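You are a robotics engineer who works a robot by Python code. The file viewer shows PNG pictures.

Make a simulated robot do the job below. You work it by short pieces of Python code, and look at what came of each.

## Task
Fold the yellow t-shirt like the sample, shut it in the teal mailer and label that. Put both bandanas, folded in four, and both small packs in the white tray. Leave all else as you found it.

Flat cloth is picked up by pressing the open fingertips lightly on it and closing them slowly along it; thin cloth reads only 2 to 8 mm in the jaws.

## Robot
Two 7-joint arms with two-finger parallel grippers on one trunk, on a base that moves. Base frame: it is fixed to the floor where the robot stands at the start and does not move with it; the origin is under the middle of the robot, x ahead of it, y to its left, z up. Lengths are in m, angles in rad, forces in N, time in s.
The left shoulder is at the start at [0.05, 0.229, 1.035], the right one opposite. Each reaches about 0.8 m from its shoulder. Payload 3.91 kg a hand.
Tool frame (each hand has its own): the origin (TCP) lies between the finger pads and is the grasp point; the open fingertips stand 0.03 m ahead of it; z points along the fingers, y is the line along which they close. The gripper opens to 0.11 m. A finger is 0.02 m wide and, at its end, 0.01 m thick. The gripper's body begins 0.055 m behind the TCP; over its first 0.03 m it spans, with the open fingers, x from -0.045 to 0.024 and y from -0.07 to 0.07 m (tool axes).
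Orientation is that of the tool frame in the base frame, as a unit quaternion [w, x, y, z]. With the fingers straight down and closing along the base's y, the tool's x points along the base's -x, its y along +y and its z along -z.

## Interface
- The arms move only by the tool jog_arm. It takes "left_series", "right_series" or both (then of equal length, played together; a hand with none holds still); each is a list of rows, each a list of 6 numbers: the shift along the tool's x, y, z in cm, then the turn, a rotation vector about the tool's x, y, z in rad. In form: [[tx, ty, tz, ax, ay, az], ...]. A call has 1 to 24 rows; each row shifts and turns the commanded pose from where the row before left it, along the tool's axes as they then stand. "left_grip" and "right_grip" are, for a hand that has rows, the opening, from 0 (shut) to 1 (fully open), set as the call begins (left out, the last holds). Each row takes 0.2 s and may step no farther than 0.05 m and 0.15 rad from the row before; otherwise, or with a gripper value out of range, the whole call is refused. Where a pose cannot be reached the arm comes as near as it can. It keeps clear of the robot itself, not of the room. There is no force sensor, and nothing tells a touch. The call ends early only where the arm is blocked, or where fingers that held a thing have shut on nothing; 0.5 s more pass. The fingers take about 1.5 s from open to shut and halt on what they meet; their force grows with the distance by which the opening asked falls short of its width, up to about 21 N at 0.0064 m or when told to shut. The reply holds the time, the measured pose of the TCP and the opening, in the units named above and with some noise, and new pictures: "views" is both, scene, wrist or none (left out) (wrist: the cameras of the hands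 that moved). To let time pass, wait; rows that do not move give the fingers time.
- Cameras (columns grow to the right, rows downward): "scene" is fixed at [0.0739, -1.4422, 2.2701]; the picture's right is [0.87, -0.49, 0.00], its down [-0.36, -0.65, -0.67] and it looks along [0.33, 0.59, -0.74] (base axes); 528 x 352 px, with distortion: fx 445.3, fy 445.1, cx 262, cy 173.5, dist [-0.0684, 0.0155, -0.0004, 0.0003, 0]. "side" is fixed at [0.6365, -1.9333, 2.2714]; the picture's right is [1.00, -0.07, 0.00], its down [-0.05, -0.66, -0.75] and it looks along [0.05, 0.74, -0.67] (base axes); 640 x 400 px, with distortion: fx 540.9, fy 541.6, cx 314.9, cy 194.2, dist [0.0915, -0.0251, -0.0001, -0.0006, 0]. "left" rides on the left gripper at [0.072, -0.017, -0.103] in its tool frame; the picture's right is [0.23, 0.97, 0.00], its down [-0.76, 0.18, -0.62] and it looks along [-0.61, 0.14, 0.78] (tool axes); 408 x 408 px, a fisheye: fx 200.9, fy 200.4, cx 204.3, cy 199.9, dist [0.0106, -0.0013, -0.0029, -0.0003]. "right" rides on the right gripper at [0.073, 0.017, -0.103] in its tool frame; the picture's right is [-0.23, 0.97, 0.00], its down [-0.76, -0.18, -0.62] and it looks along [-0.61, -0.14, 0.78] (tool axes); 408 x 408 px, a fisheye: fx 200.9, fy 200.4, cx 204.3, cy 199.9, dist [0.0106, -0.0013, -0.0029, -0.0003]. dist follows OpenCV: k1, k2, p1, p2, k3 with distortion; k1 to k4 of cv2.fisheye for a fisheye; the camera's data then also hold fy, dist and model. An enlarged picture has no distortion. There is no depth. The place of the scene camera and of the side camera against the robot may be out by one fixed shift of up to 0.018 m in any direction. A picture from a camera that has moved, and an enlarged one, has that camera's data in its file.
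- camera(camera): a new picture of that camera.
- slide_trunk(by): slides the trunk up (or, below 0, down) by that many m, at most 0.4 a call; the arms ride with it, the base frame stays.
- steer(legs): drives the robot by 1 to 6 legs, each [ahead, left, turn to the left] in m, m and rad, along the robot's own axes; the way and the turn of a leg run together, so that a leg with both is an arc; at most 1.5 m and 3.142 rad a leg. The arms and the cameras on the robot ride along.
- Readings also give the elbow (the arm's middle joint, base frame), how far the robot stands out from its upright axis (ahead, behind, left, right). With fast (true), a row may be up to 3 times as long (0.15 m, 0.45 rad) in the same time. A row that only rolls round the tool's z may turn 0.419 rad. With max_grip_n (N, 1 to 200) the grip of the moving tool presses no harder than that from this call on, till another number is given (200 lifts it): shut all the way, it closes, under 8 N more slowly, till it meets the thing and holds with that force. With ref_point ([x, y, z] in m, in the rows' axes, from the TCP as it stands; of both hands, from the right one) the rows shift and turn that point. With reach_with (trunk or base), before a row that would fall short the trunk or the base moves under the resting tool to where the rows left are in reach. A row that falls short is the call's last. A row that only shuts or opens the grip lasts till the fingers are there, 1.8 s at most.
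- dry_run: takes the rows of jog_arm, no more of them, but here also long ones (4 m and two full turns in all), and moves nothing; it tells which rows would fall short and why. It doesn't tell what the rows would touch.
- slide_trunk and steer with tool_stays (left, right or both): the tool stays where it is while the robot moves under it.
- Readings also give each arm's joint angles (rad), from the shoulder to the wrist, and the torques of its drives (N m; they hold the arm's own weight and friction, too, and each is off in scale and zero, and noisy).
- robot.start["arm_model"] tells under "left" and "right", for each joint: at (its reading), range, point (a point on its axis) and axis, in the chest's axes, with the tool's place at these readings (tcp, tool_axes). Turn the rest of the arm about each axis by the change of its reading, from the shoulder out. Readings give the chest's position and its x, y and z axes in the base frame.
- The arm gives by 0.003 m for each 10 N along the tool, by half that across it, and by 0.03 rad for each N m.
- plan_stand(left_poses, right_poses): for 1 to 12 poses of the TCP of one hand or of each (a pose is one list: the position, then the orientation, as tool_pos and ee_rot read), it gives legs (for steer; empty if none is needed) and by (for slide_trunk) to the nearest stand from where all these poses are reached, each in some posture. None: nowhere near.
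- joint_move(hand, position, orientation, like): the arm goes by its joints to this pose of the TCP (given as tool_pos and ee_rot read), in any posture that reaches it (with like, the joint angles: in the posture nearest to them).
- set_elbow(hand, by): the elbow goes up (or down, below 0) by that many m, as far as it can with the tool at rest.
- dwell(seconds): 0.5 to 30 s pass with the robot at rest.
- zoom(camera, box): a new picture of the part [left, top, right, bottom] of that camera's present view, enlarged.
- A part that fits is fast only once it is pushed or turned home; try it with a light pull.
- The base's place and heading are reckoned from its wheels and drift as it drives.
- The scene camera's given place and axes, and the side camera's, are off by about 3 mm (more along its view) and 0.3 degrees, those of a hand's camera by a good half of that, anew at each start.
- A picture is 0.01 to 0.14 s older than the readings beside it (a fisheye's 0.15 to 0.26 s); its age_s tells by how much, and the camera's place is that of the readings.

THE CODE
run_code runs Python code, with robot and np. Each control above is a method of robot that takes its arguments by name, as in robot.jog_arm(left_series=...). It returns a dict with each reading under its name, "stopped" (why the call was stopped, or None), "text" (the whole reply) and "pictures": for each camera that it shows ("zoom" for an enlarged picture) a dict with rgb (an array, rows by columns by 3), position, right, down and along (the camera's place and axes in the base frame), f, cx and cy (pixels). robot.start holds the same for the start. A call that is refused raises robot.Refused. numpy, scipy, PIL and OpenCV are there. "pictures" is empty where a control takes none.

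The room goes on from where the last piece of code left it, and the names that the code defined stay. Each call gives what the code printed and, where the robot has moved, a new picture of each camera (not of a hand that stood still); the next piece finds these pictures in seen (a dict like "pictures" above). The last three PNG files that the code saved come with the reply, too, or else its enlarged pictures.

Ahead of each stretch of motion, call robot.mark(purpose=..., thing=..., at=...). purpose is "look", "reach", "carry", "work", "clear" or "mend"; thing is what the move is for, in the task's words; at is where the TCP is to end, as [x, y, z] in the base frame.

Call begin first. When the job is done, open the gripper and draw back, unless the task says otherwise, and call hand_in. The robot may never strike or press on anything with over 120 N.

Request:
begin()

```text
The code runs in /workdir/runs/start0.
clock: 0.0
left_tool_pos: [0.412, -0.0311, 1.0155]
left_ee_rot: [-0.003, 0.001, 1.0, -0.001]
left_opening: 0.11
left_joint angles: [2.009, 0.15, -1.571, 1.478, 2.004, -1.672, 1.349]
left_joint torques: [14.31, 3.28, 8.33, -2.05, 0.08, -0.07, 0.04]
left_elbow: [0.33, 0.2561, 1.167]
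right_tool_pos: [0.3368, -0.3663, 0.9538]
right_ee_rot: [-0.004, -0.003, 1.0, 0.0]
right_opening: 0.11
right_joint angles: [-0.066, 1.951, 0.236, 2.105, 1.983, -1.52, 0.572]
right_joint torques: [5.8, 8.0, 4.06, -1.15, 0.03, -0.03, 0.04]
right_elbow: [0.0772, -0.5151, 1.1531]
trunk travel left (down, up): [-0.255, 0.248]
robot x, y, heading: [-0.0003, 0.0008, 0.001]
stands out: [0.46, 0.3, 0.31, 0.59]
chest position: [0.0, -0.0, 1.0355]
chest axes: [[1.0, 0.0, 0.0], [0.0, 1.0, 0.0], [0.0, 0.0, 1.0]]
at 0 s; pictures: scene, right, left, side
```

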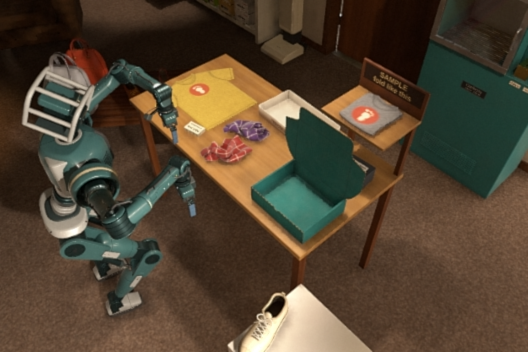

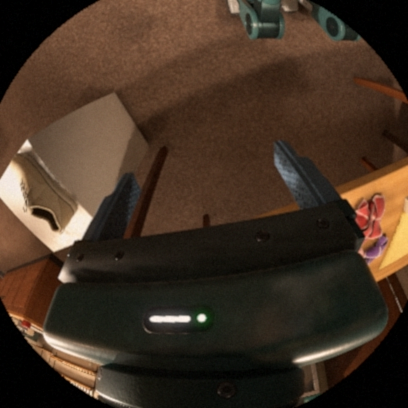

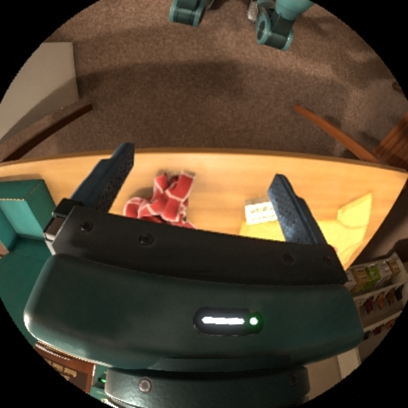

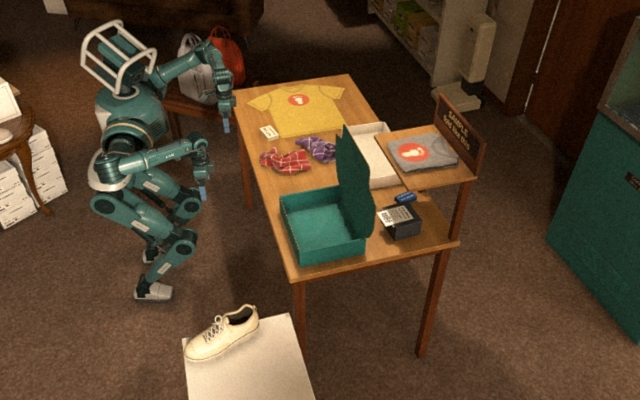

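```python
from PIL import Image
import cv2, json
print(robot.start.keys())
print(robot.start['arm_model'])
for k,v in robot.start['pictures'].items():
    print(k,{a:b for a,b in v.items() if a!='rgb'})
def Z(cam,box,name=None):
    r=robot.zoom(camera=cam,box=box)
    p=r['pictures']['zoom']
    if name: Image.fromarray(p['rgb']).save(name)
    return p
z1=Z('side',[230,60,480,280],'a.png'); print({a:b for a,b in z1.items() if a!='rgb'},z1['rgb'].shape)
z2=Z('scene',[120,40,430,270],'b.png')
```

```text
dict_keys(['stopped', 'text', 'clock', 'left_tool_pos', 'left_ee_rot', 'left_opening', 'left_joint angles', 'left_joint torques', 'left_elbow', 'right_tool_pos', 'right_ee_rot', 'right_opening', 'right_joint angles', 'right_joint torques', 'right_elbow', 'trunk travel left (down, up)', 'robot x, y, heading', 'stands out', 'chest position', 'chest axes', 'pictures', 'arm_model'])
{'left': {'at': [2.0094, 0.14992, -1.57132, 1.47794, 2.00416, -1.67272, 1.34896], 'range': [[-1.15192, 2.96706], [-0.40143, 2.56563], [-2.56563, 2.56563], [0.03491, 2.51327], [-2.86234, 2.86234], [-2.00713, 2.00713], [-3.00197, 3.00197]], 'point': [[0.05, 0.1646, 0.0], [0.05, 0.229, 0.0], [0.1333, 0.2429, 0.039], [0.3302, 0.2555, 0.1314], [0.3687, 0.1671, 0.1494], [0.4132, -0.0309, 0.1701], [0.4128, -0.031, 0.1151]], 'axis': [[0.0, -1.0, 0.0], [-0.4246, 0.0, 0.9054], [-0.8952, -0.1493, -0.4199], [0.4245, 0.0006, -0.9054], [-0.2178, 0.9707, -0.1015], [-0.9758, -0.2184, 0.006], [0.006, 0.0011, 1.0]], 'slides': [False, False, False, False, False, False, False], 'tcp': [0.412, -0.0311, -0.0199], 'tool_axes': [[-1.0, 0.0018, 0.006], [0.0018, 1.0, -0.0011], [-0.006, -0.0011, -1.0]]}, 'right': {'at': [-0.06545, 1.95058, 0.23527, 2.10504, 1.98234, -1.51948, 0.57247], 'range': [[-1.15192, 2.96706], [-0.40143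, 2.56563], [-2.56563, 2.56563], [0.03491, 2.51327], [-2.86234, 2.86234], [-2.00713, 2.00713], [-3.00197, 3.00197]], 'point': [[0.05, -0.1646, 0.0], [0.05, -0.229, 0.0], [0.0523, -0.3154, 0.0344], [0.0772, -0.5152, 0.1177], [0.1678, -0.4778, 0.1202], [0.3382, -0.3661, 0.1085], [0.3378, -0.3661, 0.0535]], 'axis': [[0.0, -1.0, 0.0], [-0.9979, 0.0, 0.0654], [0.0242, -0.9288, 0.3699], [-0.1736, 0.3605, 0.9165], [0.835, 0.5472, -0.0571], [0.548, -0.8365, -0.0037], [-0.0069, -0.0001, -1.0]], 'slides': [False, False, False, False, False, False, False], 'tcp': [0.3368, -0.3661, -0.0815], 'tool_axes': [[-0.9999, -0.0075, 0.0069], [-0.0075, 1.0, 0.0], [-0.0069, -0.0001, -1.0]]}}
scene {'position': array([ 0.0739, -1.4422,  2.2701]), 'right': array([ 0.8729, -0.488 ,  0.    ]), 'down': array([-0.3611, -0.6459, -0.6726]), 'along': array([ 0.3282,  0.5871, -0.74  ]), 'f': 445.3, 'cx': 262.0, 'cy': 173.5, 'fy': 445.1, 'dist': array([-0.0684,  0.0155, -0.0004,  0.0003,  0.    ]), 'model': 'radial', 'age_s': 0.072}
right {'position': array([ 0.2645, -0.3493,  1.0578]), 'right': array([ 0.221 ,  0.9752, -0.0017]), 'down': array([ 0.7665, -0.1726,  0.6186]), 'along': array([ 0.603 , -0.1381, -0.7856]), 'f': 200.9, 'cx': 204.3, 'cy': 199.9, 'fy': 200.4, 'dist': array([ 0.0106, -0.0013, -0.0029, -0.0003]), 'model': 'fisheye', 'age_s': 0.19}
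left {'position': array([ 0.3402, -0.0481,  1.1191]), 'right': array([-2.243e-01,  9.745e-01, -4.000e-04]), 'down': array([0.7652, 0.1764, 0.6191]), 'along': array([ 0.6034,  0.1386, -0.7853]), 'f': 200.9, 'cx': 204.3, 'cy': 199.9, 'fy': 200.4, 'dist': array([ 0.0106, -0.0013, -0.0029, -0.0003]), 'model': 'fisheye', 'age_s': 0.232}
side {'position': array([ 0.6365, -1.9333,  2.2714]), 'right': array([ 0.9974, -0.0724,  0.    ]), 'down': array([-0.0482, -0.664 , -0.7462]), 'along': array([ 0.054 ,  0.7442, -0.6658]), 'f': 540.9, 'cx': 314.9, 'cy': 194.2, 'fy': 541.6, 'dist': array([ 0.0915, -0.0251, -0.0001, -0.0006,  0.    ]), 'model': 'radial', 'age_s': 0.111}
{'position': array([ 0.6365, -1.9333,  2.2714]), 'right': array([ 0.9974, -0.0724,  0.    ]), 'down': array([-0.0482, -0.664 , -0.7462]), 'along': array([ 0.054 ,  0.7442, -0.6658]), 'f': 981.4, 'cx': 248.1, 'cy': 241.7, 'age_s': 0.111} (397, 640, 3)
at 0 s; pictures: a.png, b.png
```

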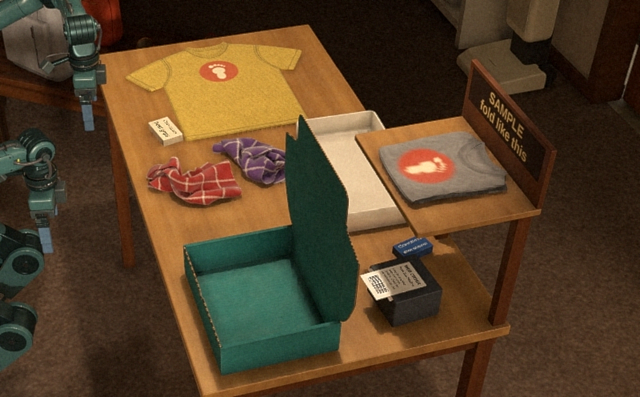

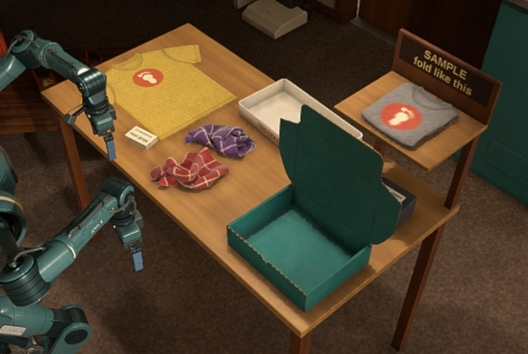

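```python
def ZZ(cam,box,name=None,sc=1.5):
    r=robot.zoom(camera=cam,box=box)
    p=r['pictures']['zoom']
    if name:
        im=Image.fromarray(p['rgb']); im=im.resize((int(im.width*sc),int(im.height*sc)),Image.BICUBIC); im.save(name)
    return p
zs_sample=ZZ('side',[375,110,485,190],'a.png',sc=1.5)
zs_box=ZZ('side',[270,120,430,275],'b.png',sc=2)
zs_shirt=ZZ('side',[240,75,360,150],'c.png',sc=1.5)
```

```text
at 0 s; pictures: a.png, b.png, c.png
```

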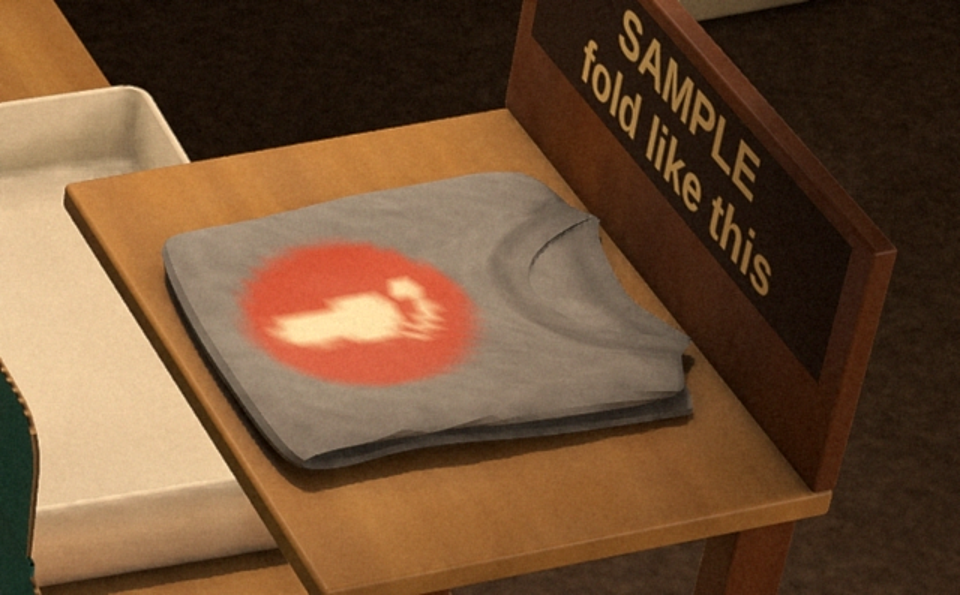

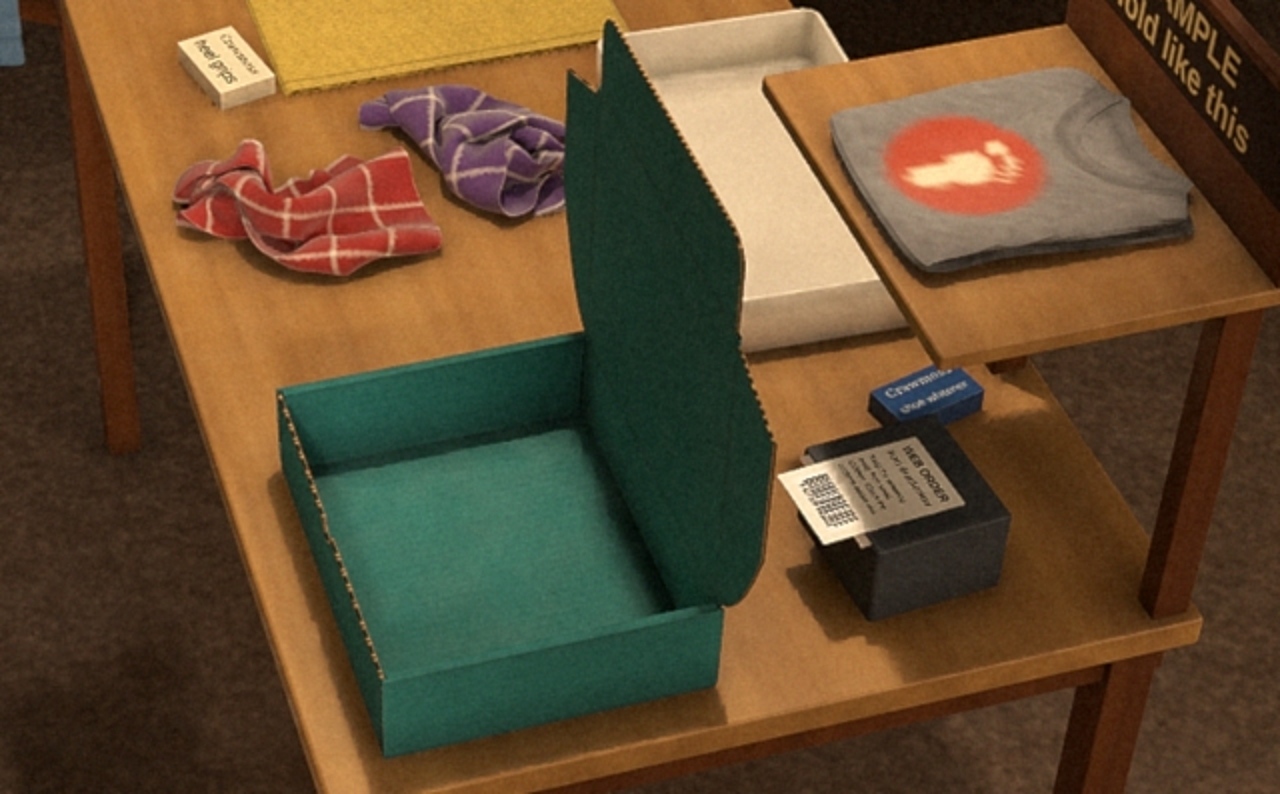

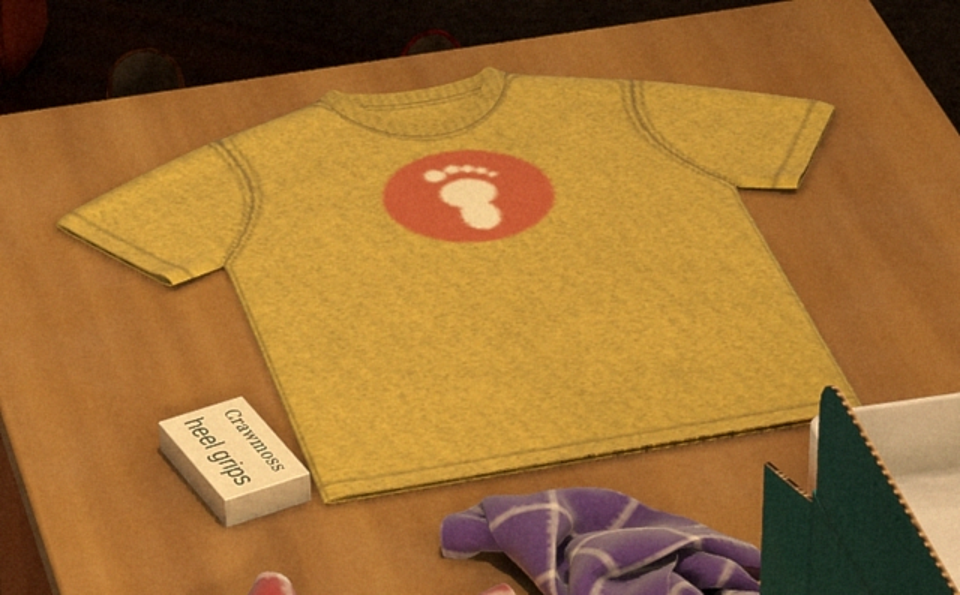

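```python
zc_sample=ZZ('scene',[320,70,420,145],'a.png',sc=1.5)
zc_box=ZZ('scene',[245,100,385,250],'b.png',sc=2.5)
zc_shirt=ZZ('scene',[165,60,275,170],'c.png',sc=2.5)
for z in (zs_sample,zs_box,zs_shirt,zc_sample,zc_box,zc_shirt): print(z['rgb'].shape,z['f'],z['cx'],z['cy'])
```

```text
(397, 640, 3) 2694.0 -249.6 417.3
(397, 640, 3) 1389.4 230.2 189.9
(397, 640, 3) 2879.0 398.8 630.9
(354, 528, 3) 2070.5 -242.7 486.8
(354, 528, 3) 1043.4 138.7 173.4
(354, 528, 3) 1422.0 399.2 365.2
at 0 s; pictures: a.png, b.png, c.png
```

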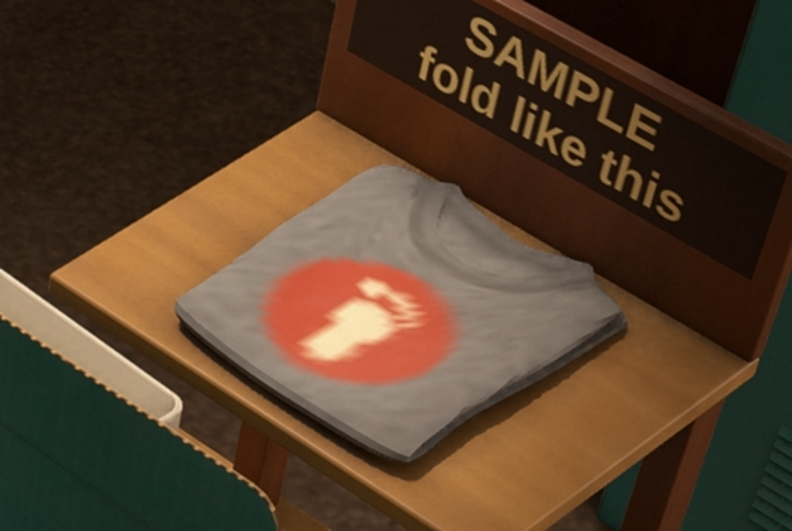

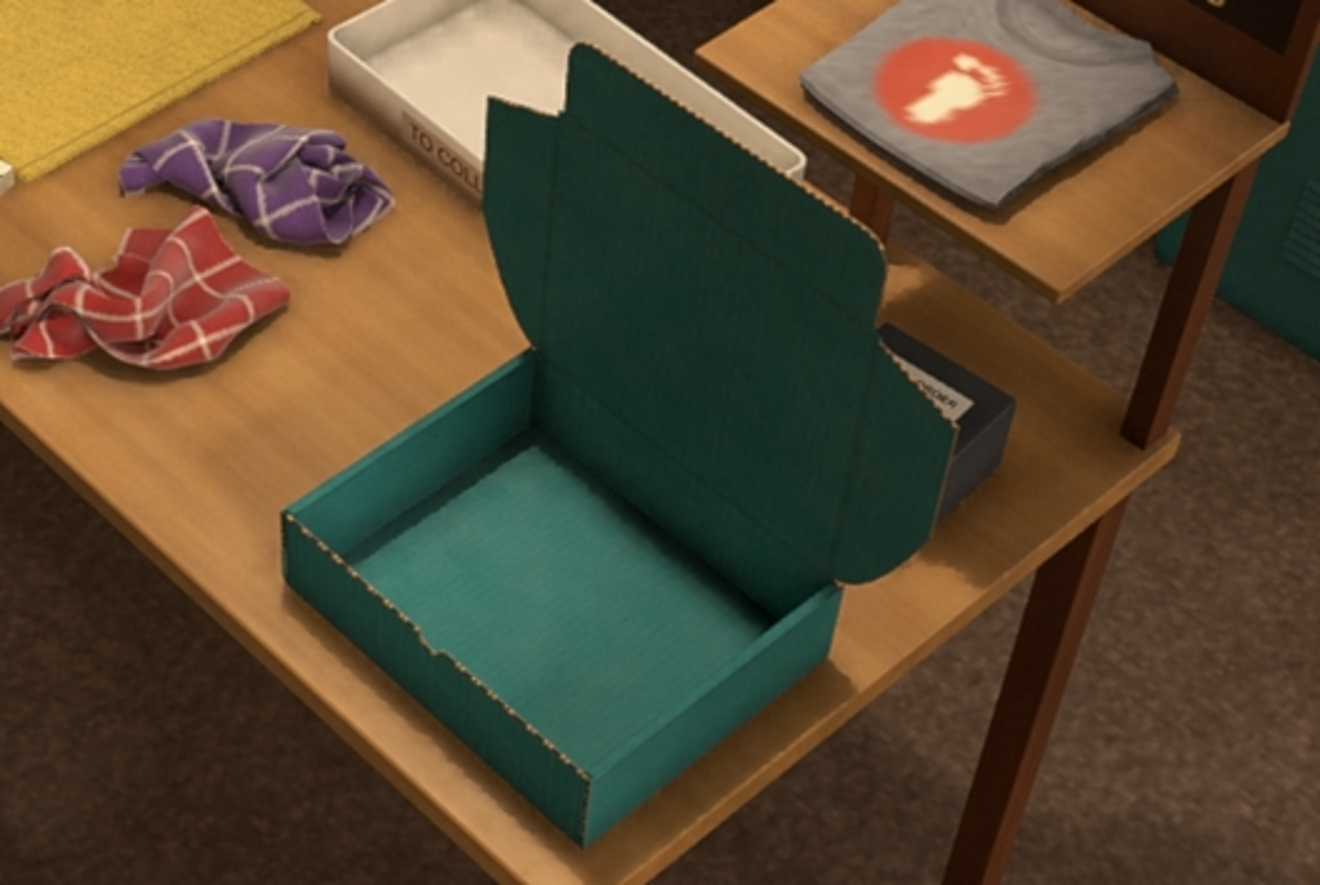

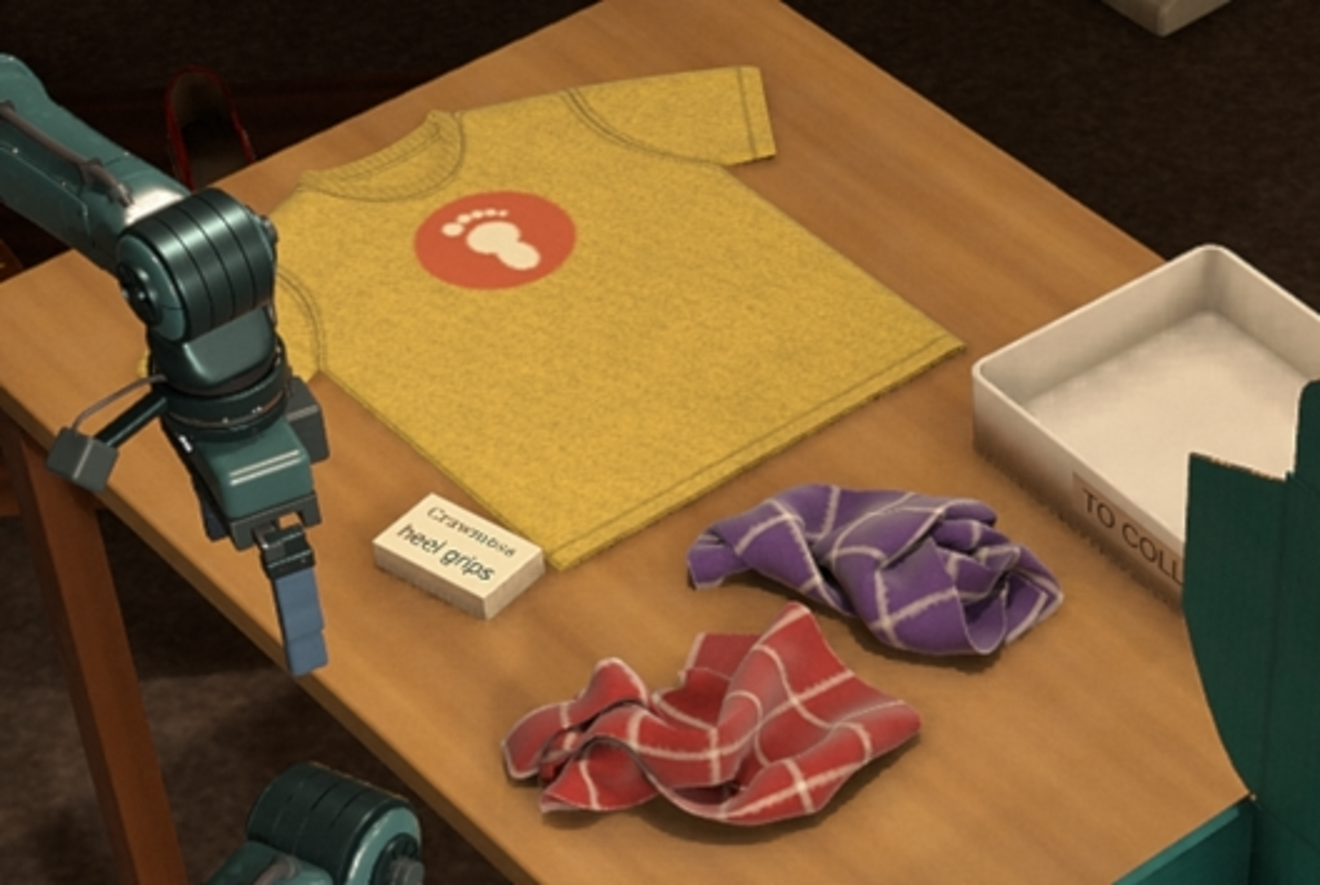

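```python
from scipy.spatial.transform import Rotation as Rot, Slerp
np.set_printoptions(precision=4,suppress=True,linewidth=150)
def ray(p,u,v,sc=1):
    u=(u+0.5)/sc-0.5; v=(v+0.5)/sc-0.5
    fy=p.get('fy',p['f'])
    K=np.array([[p['f'],0,p['cx']],[0,fy,p['cy']],[0,0,1.]])
    if p.get('model')=='fisheye':
        x=(u-p['cx'])/p['f']; y=(v-p['cy'])/fy; td=np.hypot(x,y); th=td; k=p['dist']
        for i in range(20): th=td/(1+k[0]*th**2+k[1]*th**4+k[2]*th**6+k[3]*th**8)
        s=np.sin(th)/max(td,1e-9); d=np.array([x*s,y*s,np.cos(th)])
    elif p.get('model')=='radial':
        x,y=cv2.undistortPoints(np.array([[[u,v]]],float),K,np.array(p['dist'])).ravel(); d=np.array([x,y,1])
    else: d=np.array([(u-p['cx'])/p['f'],(v-p['cy'])/fy,1])
    d=d[0]*np.array(p['right'])+d[1]*np.array(p['down'])+d[2]*np.array(p['along'])
    return np.array(p['position']),d/np.linalg.norm(d)
def onz(p,u,v,z,sc=1):
    o,d=ray(p,u,v,sc); return o+d*(z-o[2])/d[2]
def tri(*rs):
    A=np.zeros((3,3));b=np.zeros(3)
    for o,d in rs:
        M=np.eye(3)-np.outer(d,d);A+=M;b+=M@o
    x=np.linalg.solve(A,b)
    return x,round(max(np.linalg.norm((np.eye(3)-np.outer(d,d))@(x-o)) for o,d in rs),4)
def proj(p,X):
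    X=np.atleast_2d(X).astype(float)-np.array(p['position'])
    x=X@np.array(p['right']);y=X@np.array(p['down']);z=X@np.array(p['along'])
    fy=p.get('fy',p['f'])
    if p.get('model')=='fisheye':
        r=np.hypot(x,y);th=np.arctan2(r,z);k=p['dist'];td=th*(1+k[0]*th**2+k[1]*th**4+k[2]*th**6+k[3]*th**8)
        a=x/np.maximum(r,1e-9)*td;b=y/np.maximum(r,1e-9)*td
    else:
        a=x/z;b=y/z
        if p.get('model')=='radial':
            k=p['dist'];r2=a*a+b*b;s=1+k[0]*r2+k[1]*r2**2+k[4]*r2**3
            a,b=a*s+2*k[2]*a*b+k[3]*(r2+2*a*a),b*s+k[2]*(r2+2*b*b)+2*k[3]*a*b
    return np.stack([p['f']*a+p['cx'],fy*b+p['cy']],1)
def T2(n,a,pa,sa,b,pb,sb): print(n,*tri(ray(a,*pa,sa),ray(b,*pb,sb)))
T2('hem near',zs_shirt,(327,503),1.5,zc_shirt,(558,570),2.5)
T2('far sleeve top',zs_shirt,(835,105),1.5,zc_shirt,(757,67),2.5)
T2('far sleeve bot',zs_shirt,(797,189),1.5,zc_shirt,(776,155),2.5)
T2('far armpit',zs_shirt,(736,187),1.5,zc_shirt,(724,166),2.5)
T2('near armpit',zs_shirt,(226,267),1.5,zc_shirt,(320,370),2.5)
T2('logo',zs_shirt,(469,196),1.5,zc_shirt,(496,240),2.5)
T2('pack c1',zs_shirt,(226,501),1.5,zc_shirt,(486,598),2.5)
T2('pack c2',zs_shirt,(310,474),1.5,zc_shirt,(543,551),2.5)
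T2('pack c3',zs_shirt,(243,397),1.5,zc_shirt,(432,493),2.5)
T2('pack c4',zs_shirt,(159,422),1.5,zc_shirt,(374,540),2.5)
T2('pack c1b',zs_shirt,(227,527),1.5,zc_shirt,(487,619),2.5)
T2('box FL top',zs_box,(279,390),2,zc_box,(283,512),2.5)
T2('box FR top',zs_box,(383,681),2,zc_box,(587,778),2.5)
T2('box FR bot',zs_box,(386,757),2,zc_box,(585,848),2.5)
T2('box BR top',zs_box,(722,606),2,zc_box,(840,586),2.5)
T2('box BR bot',zs_box,(717,685),2,zc_box,(829,659),2.5)
T2('box BL top',zs_box,(583,334),2,zc_box,(532,348),2.5)
T2('wing L tip',zs_box,(569,69),2,zc_box,(488,97),2.5)
T2('wing L root',zs_box,(597,92),2,zc_box,(561,116),2.5)
T2('wing R tip',zs_box,(775,443),2,zc_box,(957,424),2.5)
T2('wing R root',zs_box,(740,335),2,zc_box,(879,338),2.5)
T2('flap L',zs_box,(610,21),2,zc_box,(580,43),2.5)
T2('shelf c1',zs_sample,(66,187),1.5,zc_sample,(50,276),1.5)
T2('shelf c2',zs_sample,(507,108),1.5,zc_sample,(318,110),1.5)
T2('shelf c3',zs_sample,(831,491),1.5,zc_sample,(757,361),1.5)
T2('shelf c4',zs_box,(941,365),2,zc_box,(1059,291),2.5)
T2('samp c1',zs_sample,(165,243),1.5,zc_sample,(176,305),1.5)
T2('samp c2',zs_sample,(305,462),1.5,zc_sample,(410,457),1.5)
T2('samp c3',zs_sample,(685,390),1.5,zc_sample,(625,315),1.5)
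T2('samp c4',zs_sample,(520,174),1.5,zc_sample,(388,165),1.5)
T2('samp logo',zs_sample,(360,313),1.5,zc_sample,(361,320),1.5)
T2('table FR back',zs_box,(1200,617),2,zc_box,(1180,435),2.5)
```

```text
hem near [0.6271 0.0986 0.8058] 0.0003
far sleeve top [0.9676 0.5073 0.8105] 0.0004
far sleeve bot [0.932  0.4069 0.8109] 0.0005
far armpit [0.8937 0.41   0.8127] 0.0
near armpit [0.5711 0.3442 0.8099] 0.0006
logo [0.7247 0.412  0.8118] 0.0005
pack c1 [0.5702 0.0715 0.8299] 0.0002
pack c2 [0.618  0.0953 0.8285] 0.0007
pack c3 [0.5808 0.1787 0.8266] 0.0004
pack c4 [0.532  0.1525 0.8296] 0.0003
pack c1b [0.5698 0.0745 0.8099] 0.0003
box FL top [ 0.6127 -0.3861  0.8862] 0.0001
box FR top [ 0.6759 -0.6792  0.8848] 0.0014
box FR bot [ 0.676  -0.6857  0.814 ] 0.0007
box BR top [ 0.9106 -0.6315  0.8883] 0.0005
box BR bot [ 0.911  -0.6359  0.8122] 0.0001
box BL top [ 0.8462 -0.339   0.8883] 0.0016
wing L tip [ 0.8357 -0.2787  1.0907] 0.0001
wing L root [ 0.8476 -0.3506  1.1219] 0.0007
wing R tip [ 0.9242 -0.6846  1.092 ] 0.0023
wing R root [ 0.9082 -0.6205  1.1226] 0.001
flap L [ 0.8539 -0.3565  1.1857] 0.0008
shelf c1 [ 0.9692 -0.3322  1.1143] 0.0007
shelf c2 [ 1.1996 -0.2841  1.117 ] 0.0011
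shelf c3 [ 1.2737 -0.5893  1.1156] 0.0004
shelf c4 [ 1.0363 -0.6391  1.1111] 0.0036
samp c1 [ 1.0041 -0.4041  1.131 ] 0.0005
samp c2 [ 1.0385 -0.5697  1.1313] 0.0013
samp c3 [ 1.2185 -0.5359  1.1333] 0.0001
samp c4 [ 1.1835 -0.3669  1.1363] 0.0013
samp logo [ 1.0838 -0.469   1.1347] 0.0008
table FR back [ 1.2686 -0.5934  0.8109] 0.0013
at 0 s; pictures: none, as the robot has not moved
```

```python
def ortho(p,x0,x1,y0,y1,z,res=0.001,grid=0.05,name=None):
    # picture: up = +x, left = +y
    xs=np.arange(x1,x0,-res); ys=np.arange(y1,y0,-res)
    X,Y=np.meshgrid(xs,ys,indexing='ij')
    uv=proj(p,np.stack([X.ravel(),Y.ravel(),np.full(X.size,z)],1)).astype(np.float32)
    im=cv2.remap(np.ascontiguousarray(p['rgb']),uv[:,0].reshape(X.shape),uv[:,1].reshape(X.shape),cv2.INTER_CUBIC)
    if grid:
        ov=im.copy()
        for x in np.arange(np.ceil(x0/grid)*grid,x1,grid):
            r=int(round((x1-x)/res)); cv2.line(ov,(0,r),(im.shape[1],r),(0,255,255),1); cv2.putText(im,'%.2f'%x,(2,r-2),0,0.4,(255,255,255),1);cv2.putText(ov,'%.2f'%x,(2,r-2),0,0.4,(255,255,255),1)
        for y in np.arange(np.ceil(y0/grid)*grid,y1,grid):
            c=int(round((y1-y)/res)); cv2.line(ov,(c,0),(c,im.shape[0]),(0,255,255),1); cv2.putText(im,'%.2f'%y,(c+2,12),0,0.4,(255,255,255),1);cv2.putText(ov,'%.2f'%y,(c+2,12),0,0.4,(255,255,255),1)
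        im=cv2.addWeighted(ov,0.3,im,0.7,0)
    if name: Image.fromarray(im).save(name)
    return im
ortho(z1,0.35,1.35,-0.8,0.75,0.809,res=0.0012,grid=0.1,name='a.png')
ortho(z2,0.35,1.35,-0.8,0.75,0.809,res=0.0012,grid=0.1,name='b.png')
zs_pr=ZZ('side',[370,180,430,245],'c.png',sc=2)
```

```text
at 0 s; pictures: a.png, b.png, c.png
```

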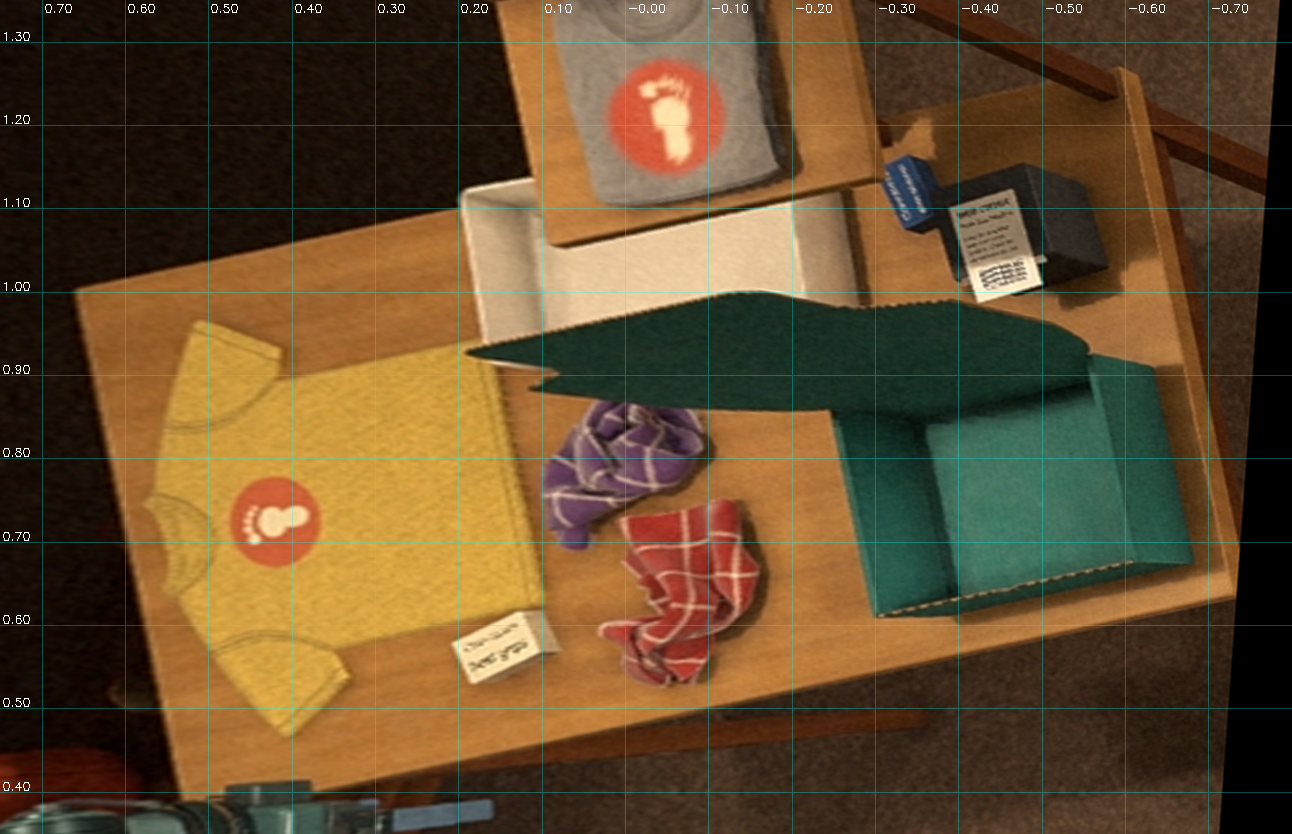

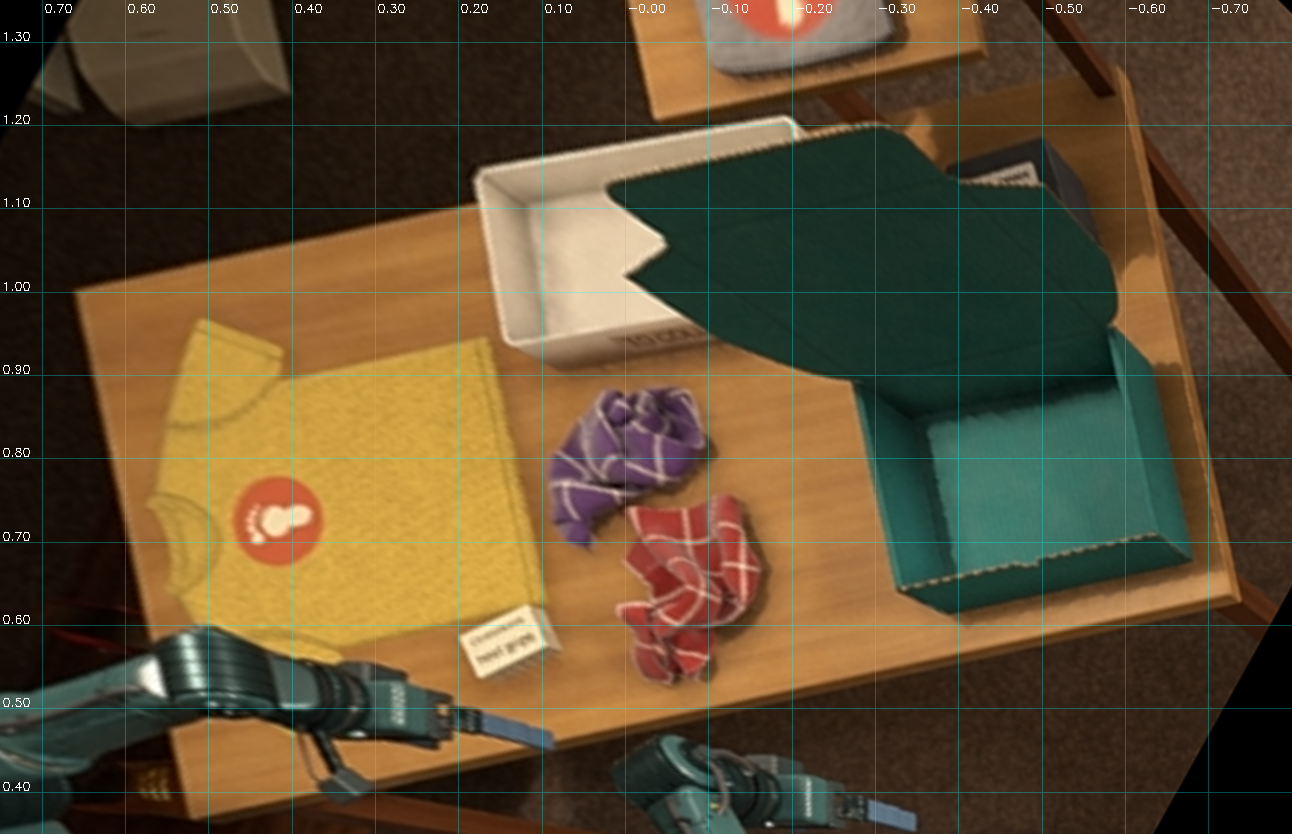

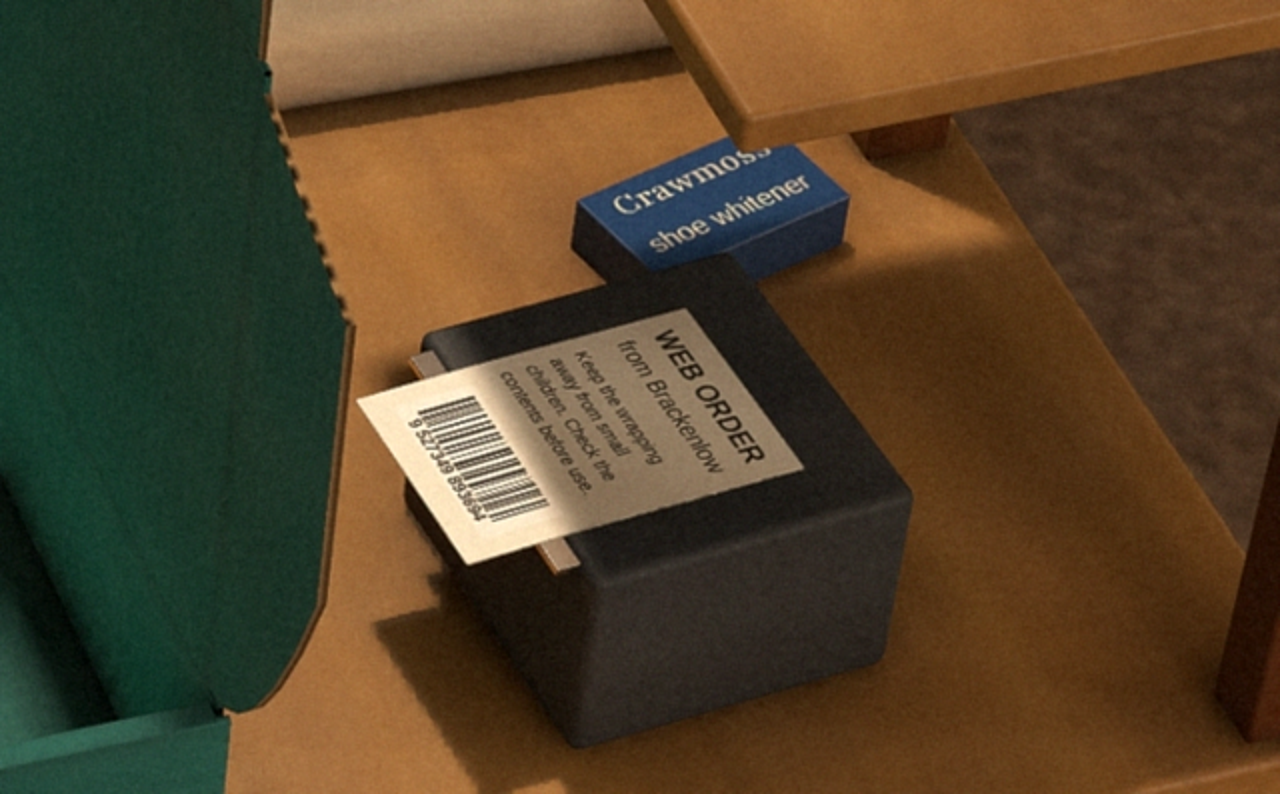

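```python
import time
zs_rob=ZZ('side',[70,10,290,310],'a.png',sc=2)
zs_h=ZZ('side',[170,100,260,210],'b.png',sc=2)
zc_h=ZZ('scene',[140,110,230,225],'c.png',sc=2.5)
```

```text
at 0 s; pictures: a.png, b.png, c.png
```

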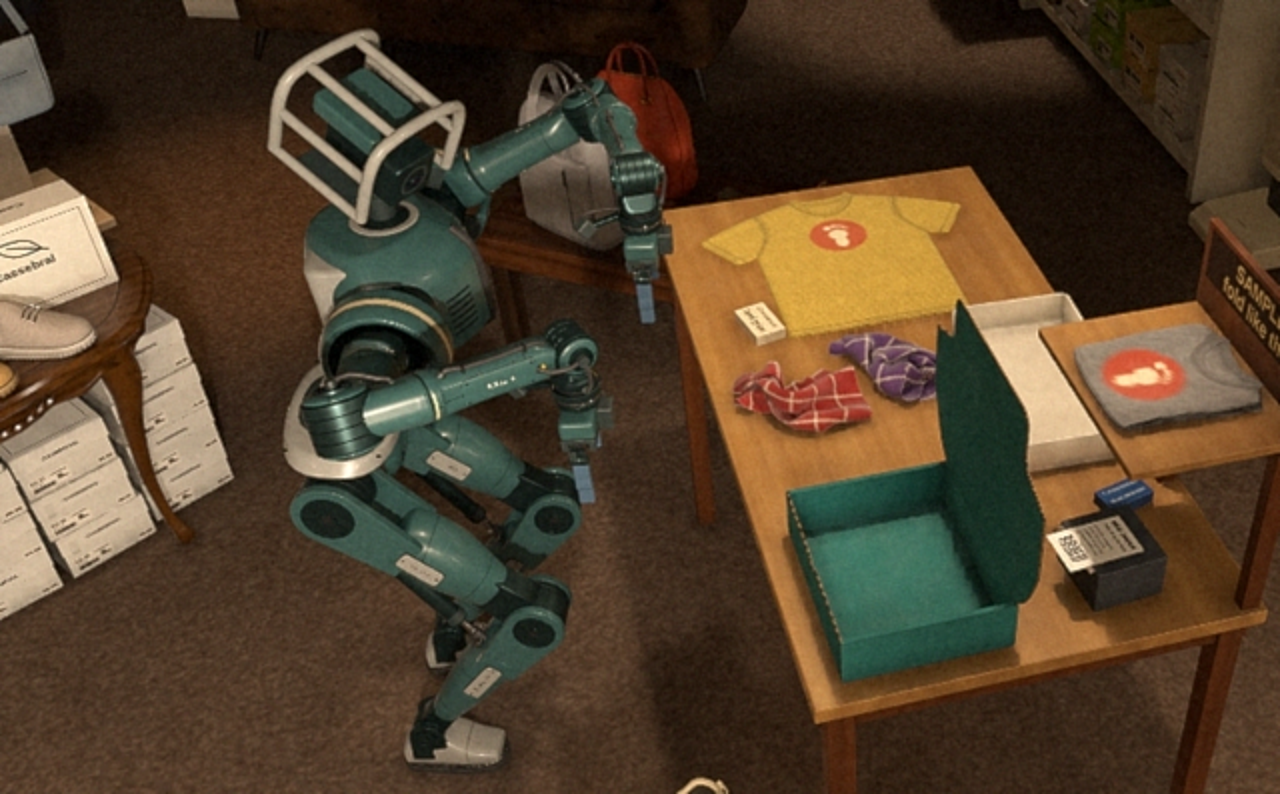

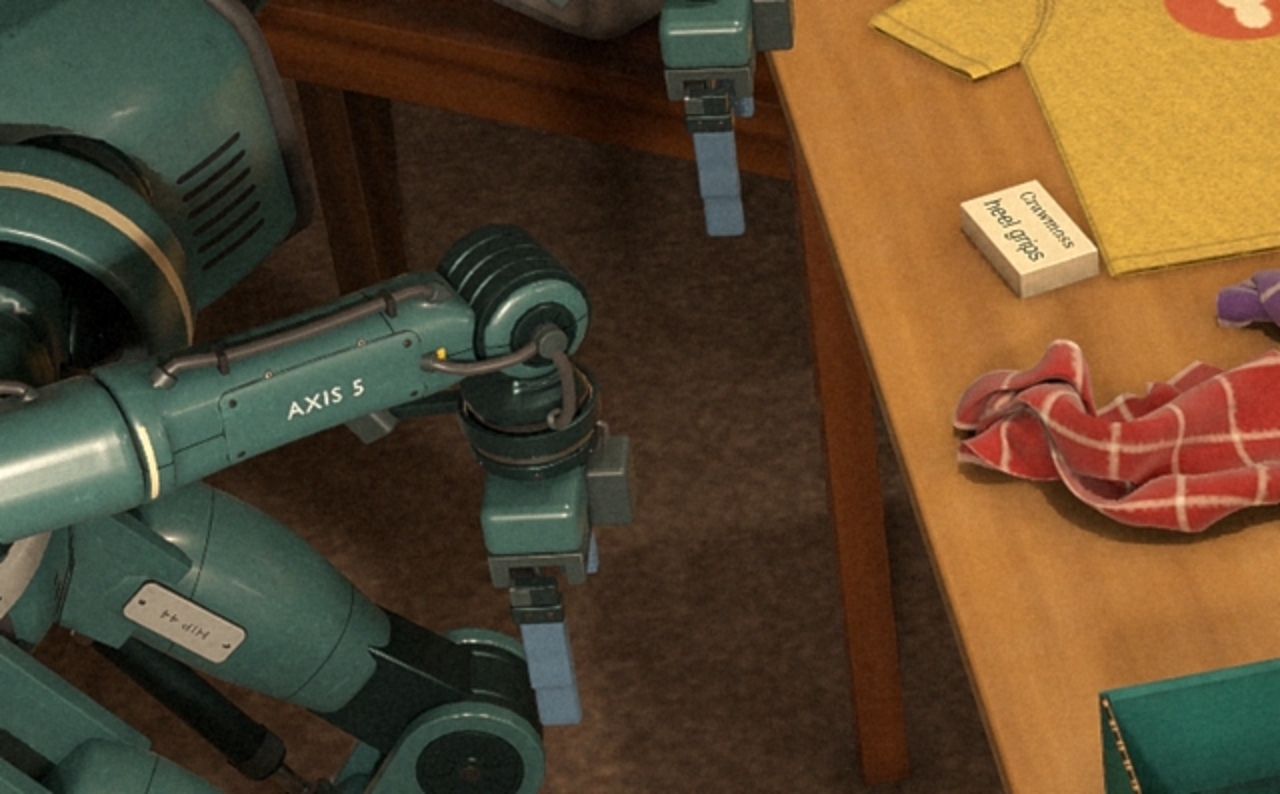

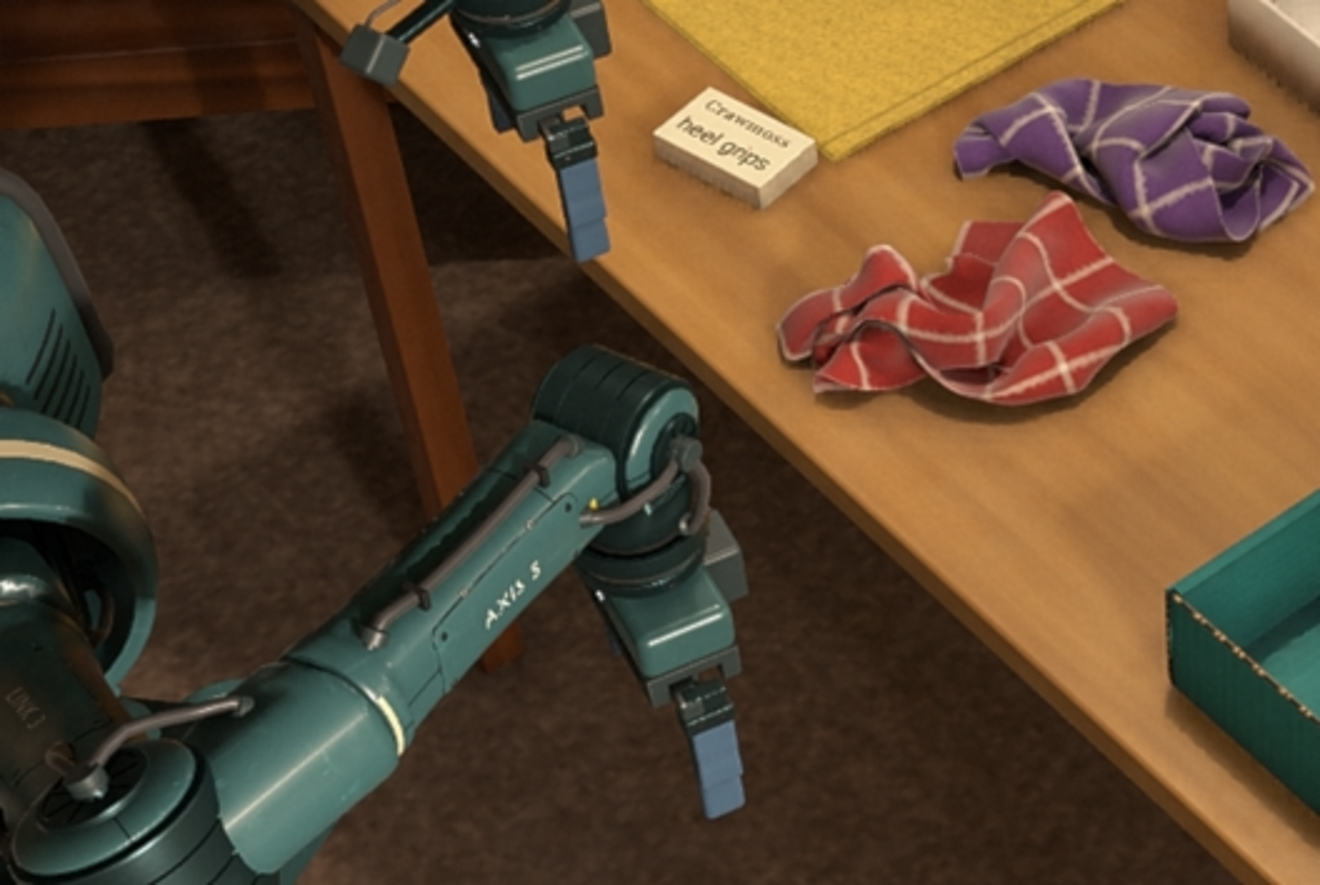

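```python
def qR(q): return Rot.from_quat([q[1],q[2],q[3],q[0]]).as_matrix()
def Rq(R):
    q=Rot.from_matrix(R).as_quat(); return [q[3],q[0],q[1],q[2]]
S=robot.start
for h,a,b in (('left',(725.5,235),(594,256)),('right',(561,723),(725,813))):
    p=np.array(S[h+'_tool_pos']);R=qR(S[h+'_ee_rot'])
    tip=p+R@np.array([0,-0.065,0.03])
    x,e=tri(ray(zs_h,*a,2),ray(zc_h,*b,2.5))
    print(h,tip,x,e,tip-x)
T2('knee R',zs_rob,(535,630),2,z2,(88,335),1)
# table corners
for n,z,px,sc in (('FL',zs_rob,(663,213),2),('BL',zs_rob,(969,167),2),('FR',zs_rob,(815,713),2),('BR',zs_rob,(1265,607),2)):
    print(n,onz(z,*px,0.809,sc))
# robot's outline in the mid plane
for n,px,y in (('chest front',(495,300),0.0),('knee front',(571,620),-0.17),('toe',(508,750),-0.17),('head front',(464,110),-0.1),('waist',(400,440),0)):
    o,d=ray(zs_rob,*px,2); print(n,o+d*(y-o[1])/d[1])
```

```text
left [ 0.4117 -0.0962  0.9856] [ 0.4125 -0.1077  0.9946] 0.0003 [-0.0008  0.0115 -0.009 ]
right [ 0.3369 -0.4313  0.9238] [ 0.3385 -0.4401  0.9315] 0.0008 [-0.0016  0.0088 -0.0077]
knee R [ 0.1885 -0.2894  0.5257] 0.0029
FL [0.3907 0.5221 0.809 ]
BL [1.0005 0.6555 0.809 ]
FR [ 0.6367 -0.7316  0.809 ]
BR [ 1.2679 -0.5887  0.809 ]
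chest front [0.1651 0.     0.9748]
knee front [ 0.2192 -0.17    0.4158]
toe [ 0.0509 -0.17    0.0676]
head front [ 0.2024 -0.1     1.3502]
waist [-0.0426  0.      0.6999]
at 0 s; pictures: none, as the robot has not moved
```

```python
CAMOFF=np.array([-0.001,0.010,-0.008])
TH=0.2105
def Rz(a): return Rot.from_euler('z',a).as_matrix()
RT=Rz(TH)   # table axes in base frame
# told base frame -> table frame: X_T = DR @ X + Dt (drift is put in here)
DR=RT.T.copy(); Dt=np.zeros(3)
def fixT(p):
    q=dict(p); q['position']=RT.T@(np.array(p['position'])+CAMOFF)
    for k in ('right','down','along'): q[k]=RT.T@np.array(p[k])
    return q
def handT(p):
    q=dict(p); q['position']=DR@np.array(p['position'])+Dt
    for k in ('right','down','along'): q[k]=DR@np.array(p[k])
    return q
TZ=0.801
ortho(fixT(zs_shirt),0.44,1.14,-0.15,0.47,TZ+0.003,res=0.0007,grid=0.05,name='a.png')
ortho(fixT(zs_sample),0.84,1.16,-0.86,-0.5,1.125,res=0.0005,grid=0.05,name='b.png')
ortho(fixT(zc_sample),0.84,1.16,-0.86,-0.5,1.125,res=0.0005,grid=0.05,name='c.png')
for n,px in dict(hemN=(327,503),hemF=(860,410),armN=(226,267),armF=(736,187),slNt=(57,224),slNb=(173,287),slFt=(835,105),slFb=(797,189),colN=(331,91),colF=(492,68),shN=(213,143),shF=(632,80),logo=(469,196)).items():
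    print(n,onz(fixT(zs_shirt),*px,TZ+0.003,1.5))
print('hemF',onz(fixT(zc_shirt),965,346,TZ+0.003,2.5))
for n,z,px,sc in (('FL',zs_rob,(663,213),2),('BL',zs_rob,(969,167),2),('FR',zs_rob,(815,713),2),('BR',zs_rob,(1265,607),2)):
    print(n,onz(fixT(z),*px,TZ,sc))
```

```text
hemN [ 0.6334 -0.0327  0.804 ]
hemF [ 0.957  -0.0298  0.804 ]
armN [0.6314 0.225  0.804 ]
armF [0.9611 0.2252 0.804 ]
slNt [0.5407 0.3024 0.804 ]
slNb [0.5954 0.2122 0.804 ]
slFt [1.0529 0.3023 0.804 ]
slFb [0.9974 0.2122 0.804 ]
colN [0.7427 0.4107 0.804 ]
colF [0.8512 0.4096 0.804 ]
shN [0.6549 0.3692 0.804 ]
shF [0.9353 0.3692 0.804 ]
logo [0.7963 0.2621 0.804 ]
hemF [ 0.9578 -0.0313  0.804 ]
FL [0.4923 0.4389 0.801 ]
BL [1.1165 0.442  0.801 ]
FR [ 0.4709 -0.8385  0.801 ]
BR [ 1.118  -0.8306  0.801 ]
at 0 s; pictures: a.png, b.png, c.png
```

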